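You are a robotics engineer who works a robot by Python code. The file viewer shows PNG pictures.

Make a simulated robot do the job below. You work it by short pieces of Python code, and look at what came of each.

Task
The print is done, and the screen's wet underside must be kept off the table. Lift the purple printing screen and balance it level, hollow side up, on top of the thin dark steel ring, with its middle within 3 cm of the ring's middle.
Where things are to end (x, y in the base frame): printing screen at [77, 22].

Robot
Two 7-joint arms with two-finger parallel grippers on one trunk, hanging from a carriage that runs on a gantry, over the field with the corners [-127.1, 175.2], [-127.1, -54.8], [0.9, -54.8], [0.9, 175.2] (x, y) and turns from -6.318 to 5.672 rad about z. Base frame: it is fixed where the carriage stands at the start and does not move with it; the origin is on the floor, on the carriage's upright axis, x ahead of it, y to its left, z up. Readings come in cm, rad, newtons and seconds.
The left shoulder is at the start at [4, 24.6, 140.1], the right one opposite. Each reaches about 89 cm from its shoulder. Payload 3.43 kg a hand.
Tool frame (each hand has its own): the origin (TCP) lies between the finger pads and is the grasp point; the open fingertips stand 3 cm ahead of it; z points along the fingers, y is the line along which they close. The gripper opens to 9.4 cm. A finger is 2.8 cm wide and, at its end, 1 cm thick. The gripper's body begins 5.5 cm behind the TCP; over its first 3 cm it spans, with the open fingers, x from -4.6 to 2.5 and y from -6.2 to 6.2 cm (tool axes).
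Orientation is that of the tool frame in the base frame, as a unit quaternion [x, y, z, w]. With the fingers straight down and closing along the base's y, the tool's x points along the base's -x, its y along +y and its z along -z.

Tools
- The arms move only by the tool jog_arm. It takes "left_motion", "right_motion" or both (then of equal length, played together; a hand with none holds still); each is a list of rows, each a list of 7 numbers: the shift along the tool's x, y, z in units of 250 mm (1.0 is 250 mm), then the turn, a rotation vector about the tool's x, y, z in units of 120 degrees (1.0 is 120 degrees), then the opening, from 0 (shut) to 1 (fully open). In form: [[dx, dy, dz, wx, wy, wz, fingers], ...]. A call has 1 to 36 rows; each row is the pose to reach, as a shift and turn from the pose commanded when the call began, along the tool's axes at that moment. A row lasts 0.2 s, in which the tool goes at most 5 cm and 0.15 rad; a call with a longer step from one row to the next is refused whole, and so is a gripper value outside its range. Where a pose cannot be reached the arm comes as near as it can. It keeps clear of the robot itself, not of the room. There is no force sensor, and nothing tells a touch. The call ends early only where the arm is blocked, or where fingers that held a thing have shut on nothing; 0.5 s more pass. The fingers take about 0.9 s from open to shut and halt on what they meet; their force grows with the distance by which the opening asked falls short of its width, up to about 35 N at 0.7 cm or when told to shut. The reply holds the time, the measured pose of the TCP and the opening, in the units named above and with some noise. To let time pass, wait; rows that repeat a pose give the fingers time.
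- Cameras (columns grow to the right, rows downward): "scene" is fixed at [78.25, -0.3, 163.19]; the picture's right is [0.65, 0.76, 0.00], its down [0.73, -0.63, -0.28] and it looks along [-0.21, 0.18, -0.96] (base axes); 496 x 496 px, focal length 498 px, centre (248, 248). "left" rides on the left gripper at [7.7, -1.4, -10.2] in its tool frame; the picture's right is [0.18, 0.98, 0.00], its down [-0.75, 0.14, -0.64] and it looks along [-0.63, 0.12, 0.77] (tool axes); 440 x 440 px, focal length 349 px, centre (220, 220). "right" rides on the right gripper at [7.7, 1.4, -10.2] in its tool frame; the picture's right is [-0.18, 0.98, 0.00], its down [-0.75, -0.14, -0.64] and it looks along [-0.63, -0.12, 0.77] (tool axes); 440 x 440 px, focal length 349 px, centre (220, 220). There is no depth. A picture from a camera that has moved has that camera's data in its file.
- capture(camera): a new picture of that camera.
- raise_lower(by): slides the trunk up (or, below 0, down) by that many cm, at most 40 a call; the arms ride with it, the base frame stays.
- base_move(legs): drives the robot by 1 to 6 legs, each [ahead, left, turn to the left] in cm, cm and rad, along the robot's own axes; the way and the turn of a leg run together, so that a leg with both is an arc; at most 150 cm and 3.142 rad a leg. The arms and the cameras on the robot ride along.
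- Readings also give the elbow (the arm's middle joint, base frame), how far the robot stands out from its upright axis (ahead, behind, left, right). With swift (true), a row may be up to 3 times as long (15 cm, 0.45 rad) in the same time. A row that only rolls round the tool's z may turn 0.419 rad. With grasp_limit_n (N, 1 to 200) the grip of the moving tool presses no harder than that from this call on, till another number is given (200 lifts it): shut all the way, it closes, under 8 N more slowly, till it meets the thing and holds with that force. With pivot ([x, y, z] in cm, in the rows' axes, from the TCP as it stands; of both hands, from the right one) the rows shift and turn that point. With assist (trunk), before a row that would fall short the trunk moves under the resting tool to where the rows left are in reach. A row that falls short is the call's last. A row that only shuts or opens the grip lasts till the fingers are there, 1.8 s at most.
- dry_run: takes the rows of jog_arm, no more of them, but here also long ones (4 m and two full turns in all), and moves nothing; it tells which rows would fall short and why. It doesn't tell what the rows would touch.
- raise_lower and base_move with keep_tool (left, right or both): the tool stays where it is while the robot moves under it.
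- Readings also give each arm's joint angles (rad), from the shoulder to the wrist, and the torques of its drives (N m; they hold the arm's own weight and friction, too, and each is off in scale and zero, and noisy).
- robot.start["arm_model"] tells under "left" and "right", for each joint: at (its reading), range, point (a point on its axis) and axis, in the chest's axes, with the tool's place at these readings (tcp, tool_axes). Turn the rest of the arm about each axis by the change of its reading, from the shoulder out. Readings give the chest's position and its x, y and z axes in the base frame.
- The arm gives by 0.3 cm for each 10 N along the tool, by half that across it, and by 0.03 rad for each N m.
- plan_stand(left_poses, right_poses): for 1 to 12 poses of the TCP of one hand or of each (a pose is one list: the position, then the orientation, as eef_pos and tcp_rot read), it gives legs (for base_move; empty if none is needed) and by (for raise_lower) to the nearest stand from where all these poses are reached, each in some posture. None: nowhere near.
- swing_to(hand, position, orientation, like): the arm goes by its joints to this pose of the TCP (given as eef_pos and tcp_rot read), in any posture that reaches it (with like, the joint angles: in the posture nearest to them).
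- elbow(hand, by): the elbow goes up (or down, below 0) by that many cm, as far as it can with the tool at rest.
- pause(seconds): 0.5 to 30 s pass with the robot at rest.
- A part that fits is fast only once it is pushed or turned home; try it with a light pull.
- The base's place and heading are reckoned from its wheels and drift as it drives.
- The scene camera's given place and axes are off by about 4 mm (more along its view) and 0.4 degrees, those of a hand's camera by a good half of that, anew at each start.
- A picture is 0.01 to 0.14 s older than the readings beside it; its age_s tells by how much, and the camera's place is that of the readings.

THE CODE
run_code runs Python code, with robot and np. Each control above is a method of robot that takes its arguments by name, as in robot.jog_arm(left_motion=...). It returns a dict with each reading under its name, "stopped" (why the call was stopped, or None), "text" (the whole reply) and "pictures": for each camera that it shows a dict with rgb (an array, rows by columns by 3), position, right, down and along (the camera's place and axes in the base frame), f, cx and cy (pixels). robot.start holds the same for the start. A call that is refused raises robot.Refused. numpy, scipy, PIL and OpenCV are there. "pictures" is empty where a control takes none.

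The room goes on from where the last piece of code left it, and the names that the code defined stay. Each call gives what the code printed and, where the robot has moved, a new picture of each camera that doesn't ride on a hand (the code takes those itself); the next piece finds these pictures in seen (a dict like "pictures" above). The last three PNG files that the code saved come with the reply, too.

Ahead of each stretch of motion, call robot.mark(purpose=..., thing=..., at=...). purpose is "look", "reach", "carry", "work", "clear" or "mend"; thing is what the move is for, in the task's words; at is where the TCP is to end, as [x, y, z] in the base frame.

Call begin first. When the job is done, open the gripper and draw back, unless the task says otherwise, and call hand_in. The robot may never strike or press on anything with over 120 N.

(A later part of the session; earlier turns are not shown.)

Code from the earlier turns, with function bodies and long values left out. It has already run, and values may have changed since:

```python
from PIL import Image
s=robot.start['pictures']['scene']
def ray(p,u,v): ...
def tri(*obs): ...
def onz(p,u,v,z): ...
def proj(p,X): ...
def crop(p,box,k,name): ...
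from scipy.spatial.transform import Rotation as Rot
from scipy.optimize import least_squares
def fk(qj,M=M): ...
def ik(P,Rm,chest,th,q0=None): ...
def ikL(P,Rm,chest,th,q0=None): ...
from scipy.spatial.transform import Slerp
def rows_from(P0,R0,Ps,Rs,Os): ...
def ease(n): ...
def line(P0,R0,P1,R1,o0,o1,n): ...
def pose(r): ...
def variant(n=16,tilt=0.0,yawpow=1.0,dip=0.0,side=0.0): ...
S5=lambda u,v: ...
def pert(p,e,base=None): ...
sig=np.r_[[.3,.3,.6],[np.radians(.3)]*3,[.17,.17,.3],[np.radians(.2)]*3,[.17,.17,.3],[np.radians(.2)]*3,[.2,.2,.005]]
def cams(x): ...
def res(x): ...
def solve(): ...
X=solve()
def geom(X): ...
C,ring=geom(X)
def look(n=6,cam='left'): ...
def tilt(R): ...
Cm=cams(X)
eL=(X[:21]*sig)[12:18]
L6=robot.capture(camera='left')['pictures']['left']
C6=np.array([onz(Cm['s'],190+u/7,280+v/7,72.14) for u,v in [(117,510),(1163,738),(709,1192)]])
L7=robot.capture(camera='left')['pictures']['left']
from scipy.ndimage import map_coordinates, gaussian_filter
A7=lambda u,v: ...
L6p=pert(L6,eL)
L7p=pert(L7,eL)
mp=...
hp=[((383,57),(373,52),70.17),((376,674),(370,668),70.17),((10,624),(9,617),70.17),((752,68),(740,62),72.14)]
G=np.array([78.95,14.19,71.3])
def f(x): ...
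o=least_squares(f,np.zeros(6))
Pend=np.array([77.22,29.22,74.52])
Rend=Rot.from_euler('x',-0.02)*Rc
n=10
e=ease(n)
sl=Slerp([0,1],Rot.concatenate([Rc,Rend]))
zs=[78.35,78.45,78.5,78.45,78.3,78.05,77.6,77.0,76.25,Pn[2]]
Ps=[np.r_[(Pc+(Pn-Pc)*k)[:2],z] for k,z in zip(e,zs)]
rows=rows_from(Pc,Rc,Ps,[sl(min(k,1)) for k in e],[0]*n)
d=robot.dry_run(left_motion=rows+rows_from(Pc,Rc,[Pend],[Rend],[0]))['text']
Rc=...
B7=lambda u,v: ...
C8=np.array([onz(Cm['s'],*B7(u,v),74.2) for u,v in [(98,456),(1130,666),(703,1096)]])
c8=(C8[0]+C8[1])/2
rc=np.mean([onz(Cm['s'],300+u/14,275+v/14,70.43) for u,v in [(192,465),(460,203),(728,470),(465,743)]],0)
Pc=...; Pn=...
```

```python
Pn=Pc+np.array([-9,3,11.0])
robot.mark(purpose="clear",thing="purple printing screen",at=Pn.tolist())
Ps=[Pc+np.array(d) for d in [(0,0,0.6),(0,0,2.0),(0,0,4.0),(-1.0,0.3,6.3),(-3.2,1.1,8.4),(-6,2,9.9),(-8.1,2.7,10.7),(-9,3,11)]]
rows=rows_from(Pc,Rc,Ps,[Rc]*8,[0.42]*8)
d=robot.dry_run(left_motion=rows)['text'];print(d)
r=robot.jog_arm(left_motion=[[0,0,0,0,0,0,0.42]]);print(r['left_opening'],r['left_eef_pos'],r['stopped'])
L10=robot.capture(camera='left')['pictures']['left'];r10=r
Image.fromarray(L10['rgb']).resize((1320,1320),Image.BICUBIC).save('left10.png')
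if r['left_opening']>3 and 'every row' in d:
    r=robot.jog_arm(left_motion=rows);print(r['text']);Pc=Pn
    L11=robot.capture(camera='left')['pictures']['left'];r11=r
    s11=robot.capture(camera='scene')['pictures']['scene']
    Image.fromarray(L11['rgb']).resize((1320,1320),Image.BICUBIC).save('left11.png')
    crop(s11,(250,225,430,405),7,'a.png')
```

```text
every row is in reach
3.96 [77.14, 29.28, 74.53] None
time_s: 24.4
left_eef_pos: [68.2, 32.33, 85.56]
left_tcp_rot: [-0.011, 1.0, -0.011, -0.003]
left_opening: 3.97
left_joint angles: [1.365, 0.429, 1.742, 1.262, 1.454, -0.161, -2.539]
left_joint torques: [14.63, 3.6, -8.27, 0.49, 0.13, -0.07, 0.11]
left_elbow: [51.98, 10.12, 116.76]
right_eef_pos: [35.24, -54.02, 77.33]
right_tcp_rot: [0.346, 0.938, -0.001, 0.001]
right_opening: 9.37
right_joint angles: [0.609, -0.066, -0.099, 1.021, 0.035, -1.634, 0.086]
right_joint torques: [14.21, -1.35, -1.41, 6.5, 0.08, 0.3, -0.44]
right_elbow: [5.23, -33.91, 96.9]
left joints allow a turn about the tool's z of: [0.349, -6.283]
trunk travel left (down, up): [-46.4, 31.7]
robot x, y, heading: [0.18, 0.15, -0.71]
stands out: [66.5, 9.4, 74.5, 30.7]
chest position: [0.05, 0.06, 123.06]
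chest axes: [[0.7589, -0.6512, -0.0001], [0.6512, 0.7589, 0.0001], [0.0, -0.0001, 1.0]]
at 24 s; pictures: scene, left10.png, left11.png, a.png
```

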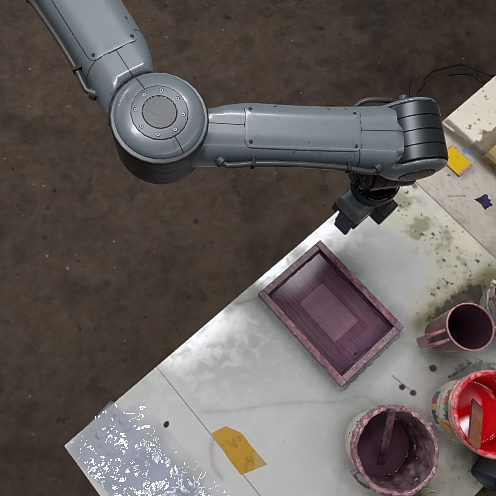

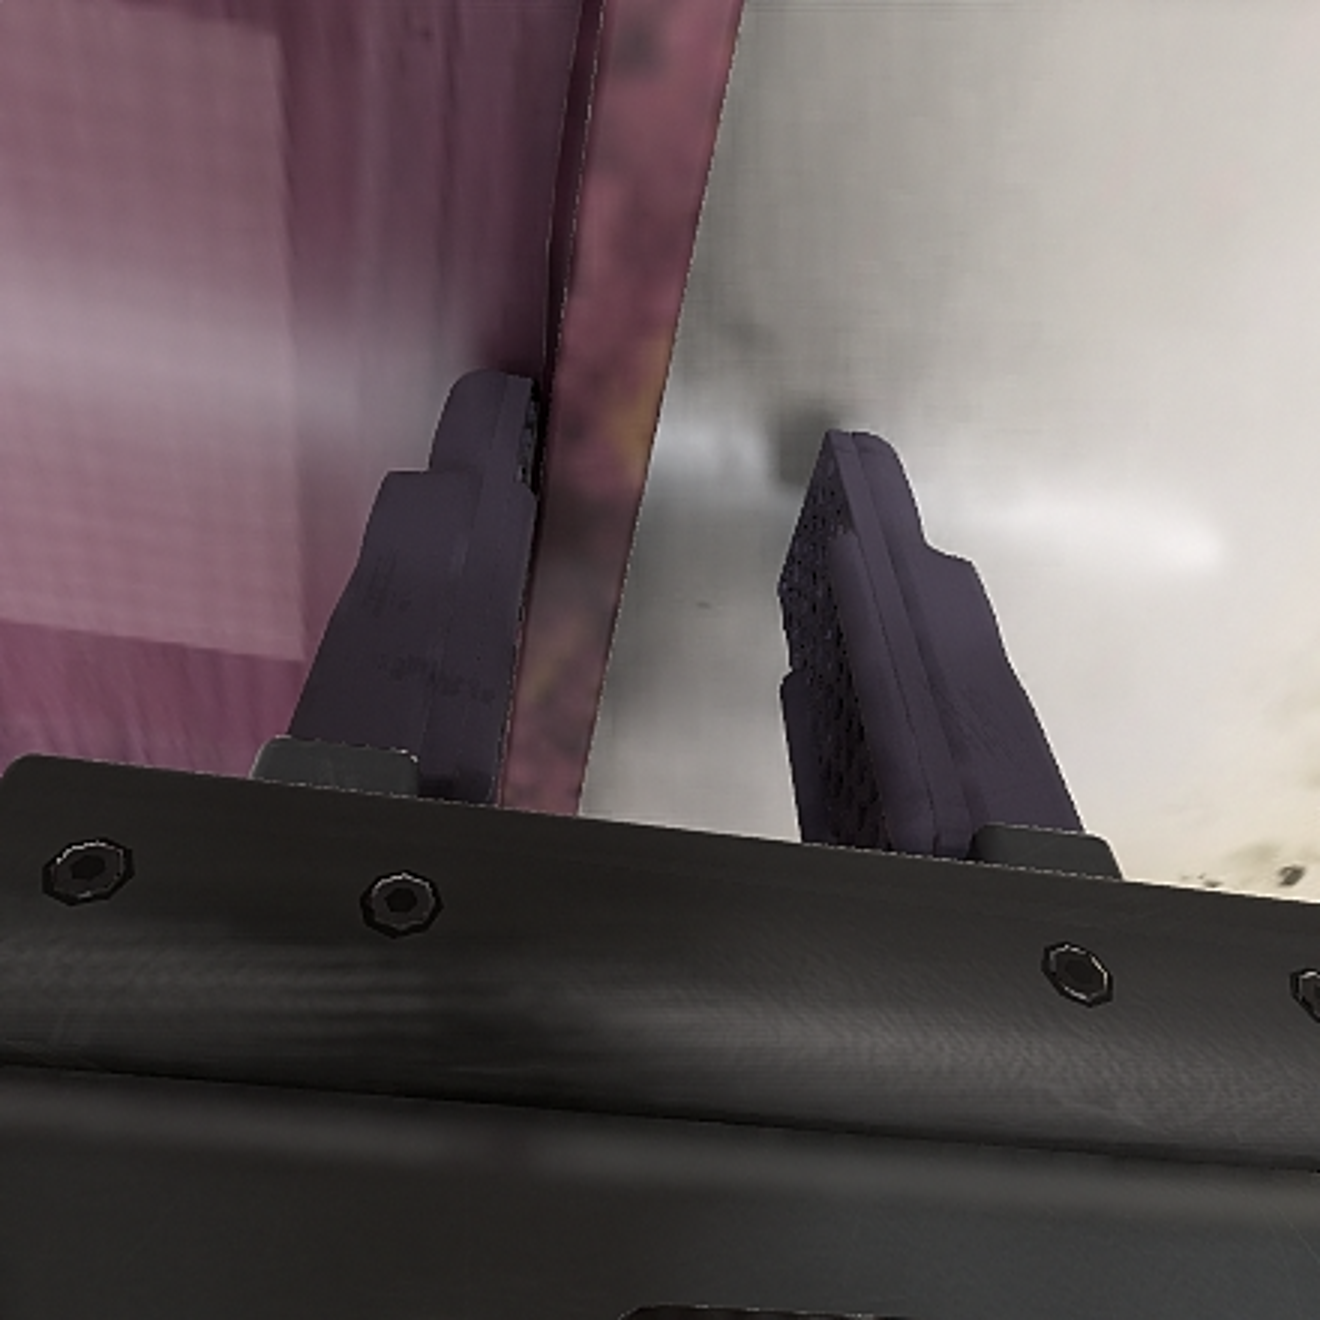

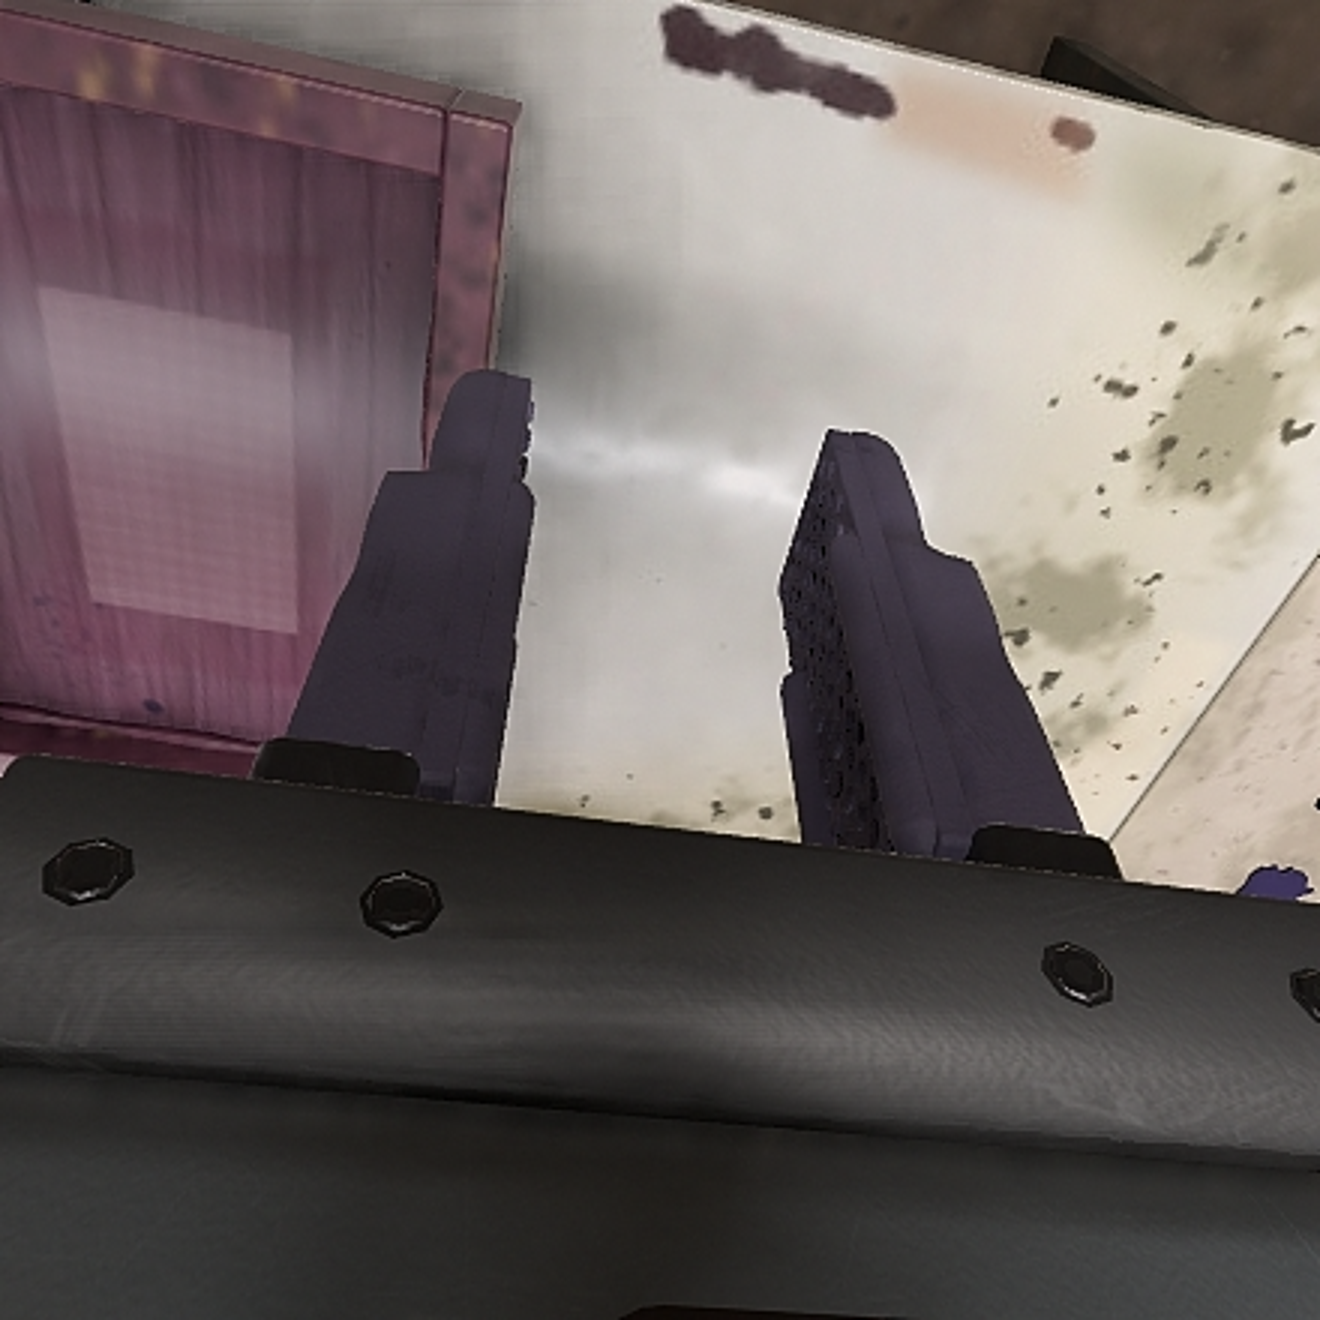

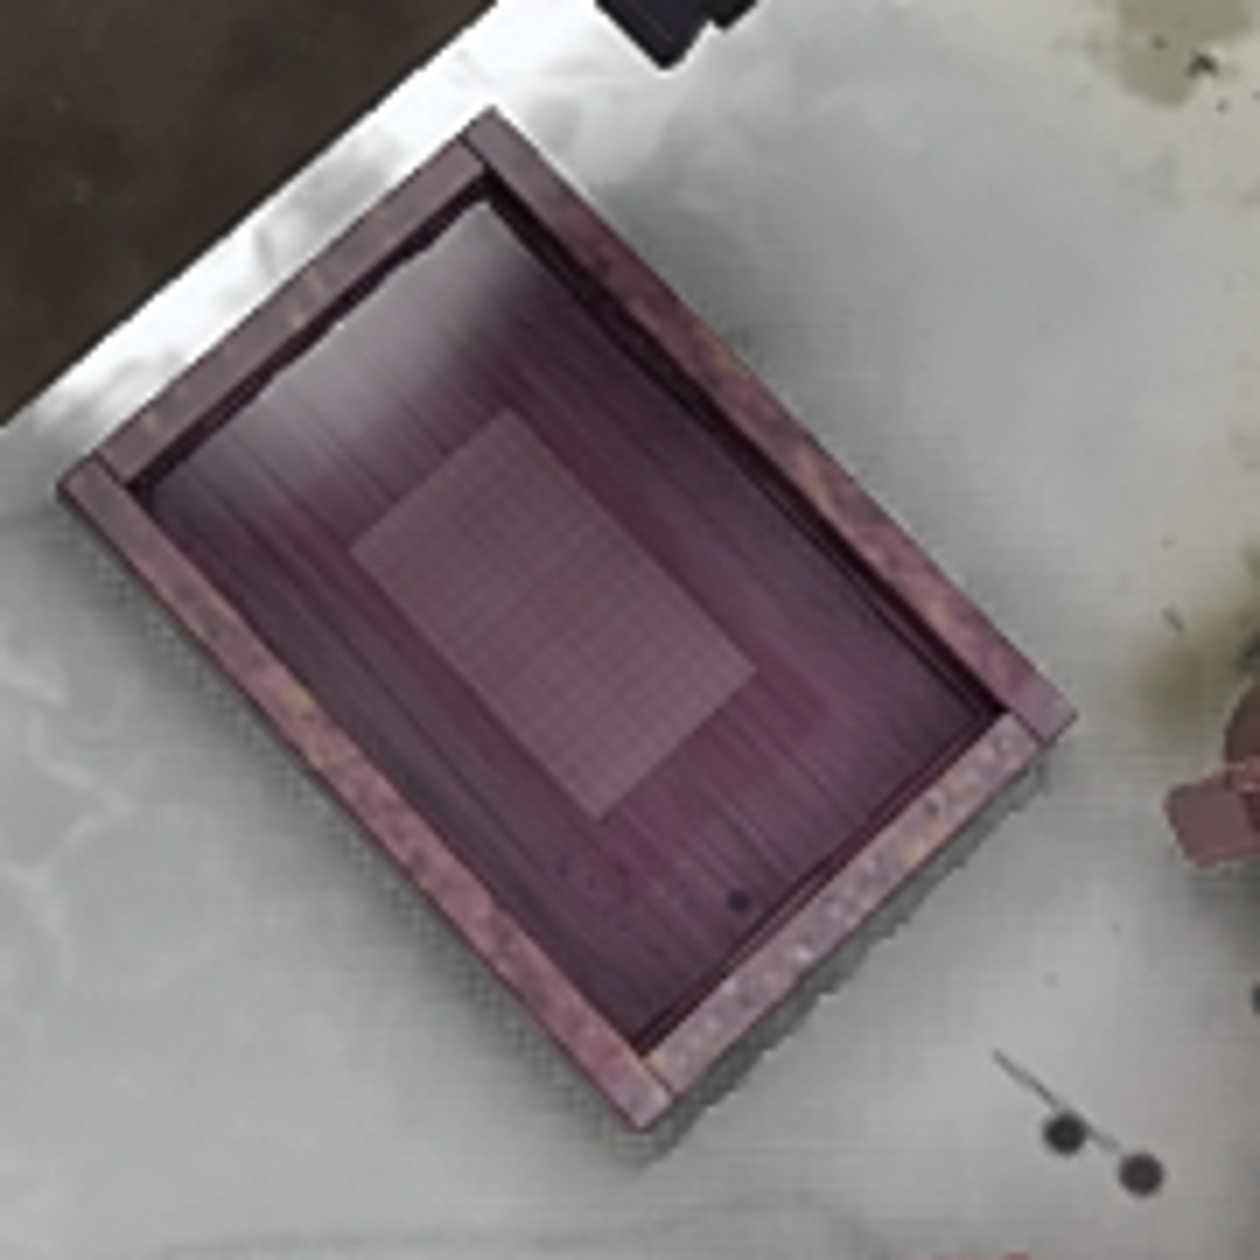

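```python
L11p=pert(L11,eL)
cs=[(62,478),(493,103),(1080,714),(645,1129)]
Cf=np.array([onz(Cm['s'],*B7(*c),73.07) for c in cs]);print(Cf.round(2),Cf.mean(0).round(2),'off',np.linalg.norm((Cf.mean(0)-rc)[:2]).round(2))
print([np.linalg.norm(Cf[i]-Cf[(i+1)%4]).round(2) for i in range(4)],[np.linalg.norm(C[i]-C[(i+1)%4]).round(2) for i in range(4)])
for n,a,b in [('mesh',(348,549),(38,285)),('mesh',(507,406),(293,334)),('mesh',(759,668),(298,634)),('mesh',(596,821),(92,601)),('mesh dot',(738,901),(154,707)),('rim',(493,103),(513,125)),('rim',(457,137),(446,110)),('rim',(296,316),(93,82)),('table',(1203,64),(1121,388)),('table',(1174,620),(584,801))]:
    print(n,tri((Cm['s'],*B7(*a)),(L11p,b[0]/3,b[1]/3)))
d=np.abs(gaussian_filter(s11['rgb'].astype(float),(1,1,0))-gaussian_filter(s['rgb'].astype(float),(1,1,0))).max(2)
Image.fromarray(np.hstack([s['rgb'],s11['rgb'],np.repeat(np.clip(d*4,0,255).astype(np.uint8)[...,None],3,2)])).save('cmp.png')
```

```text
[[66.23 12.89 73.07]
 [66.15 28.53 73.07]
 [88.09 28.62 73.07]
 [88.16 12.97 73.07]] [77.16 20.75 73.07] off 1.1
[np.float64(15.64), np.float64(21.94), np.float64(15.64), np.float64(21.93)] [np.float64(15.64), np.float64(21.95), np.float64(15.77), np.float64(22.03)]
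mesh (array([72.43, 17.71, 70.94]), [0.02, 0.02])
mesh (array([72.39, 23.64, 70.88]), [0.04, 0.04])
mesh (array([81.88, 23.73, 70.99]), [0.02, 0.02])
mesh (array([81.96, 17.73, 70.95]), [0.01, 0.01])
mesh dot (array([85.89, 19.12, 70.99]), [0.05, 0.05])
rim (array([66.14, 28.59, 72.9 ]), [0.01, 0.01])
rim (array([66.18, 27.24, 72.74]), [0.02, 0.02])
rim (array([67.05, 20.52, 72.99]), [0.03, 0.03])
table (array([77.89, 56.55, 47.15]), [0.05, 0.05])
table (array([88.34, 33.37, 69.89]), [0.01, 0.01])
at 24 s; pictures: cmp.png
```

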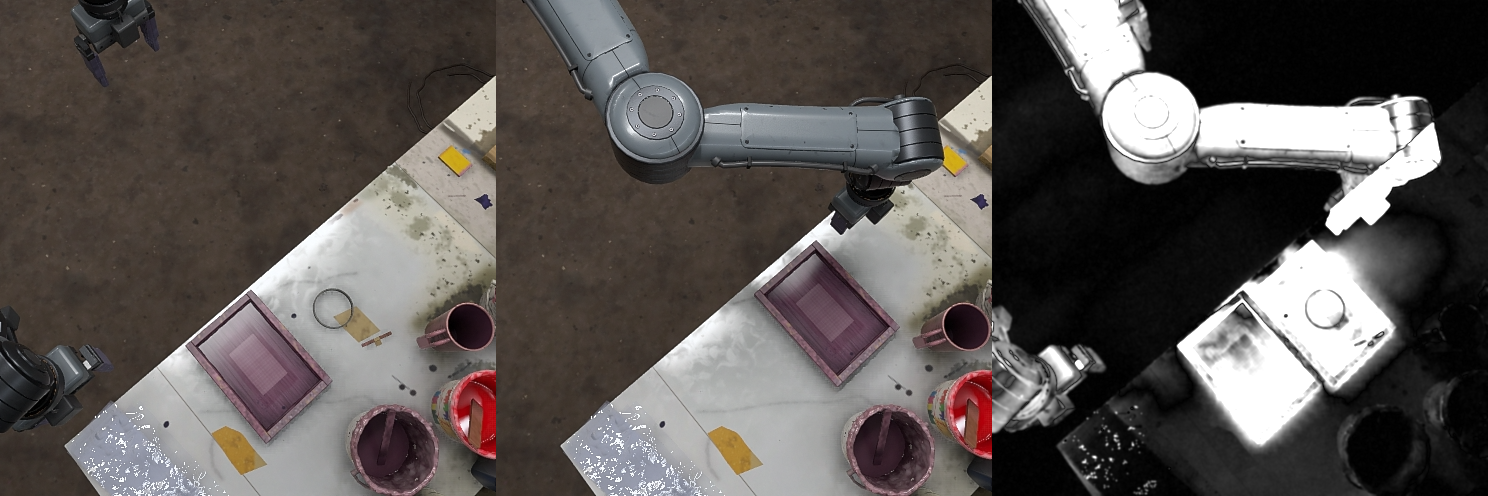

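Request:
hand_in()

```text
Handed in.
```

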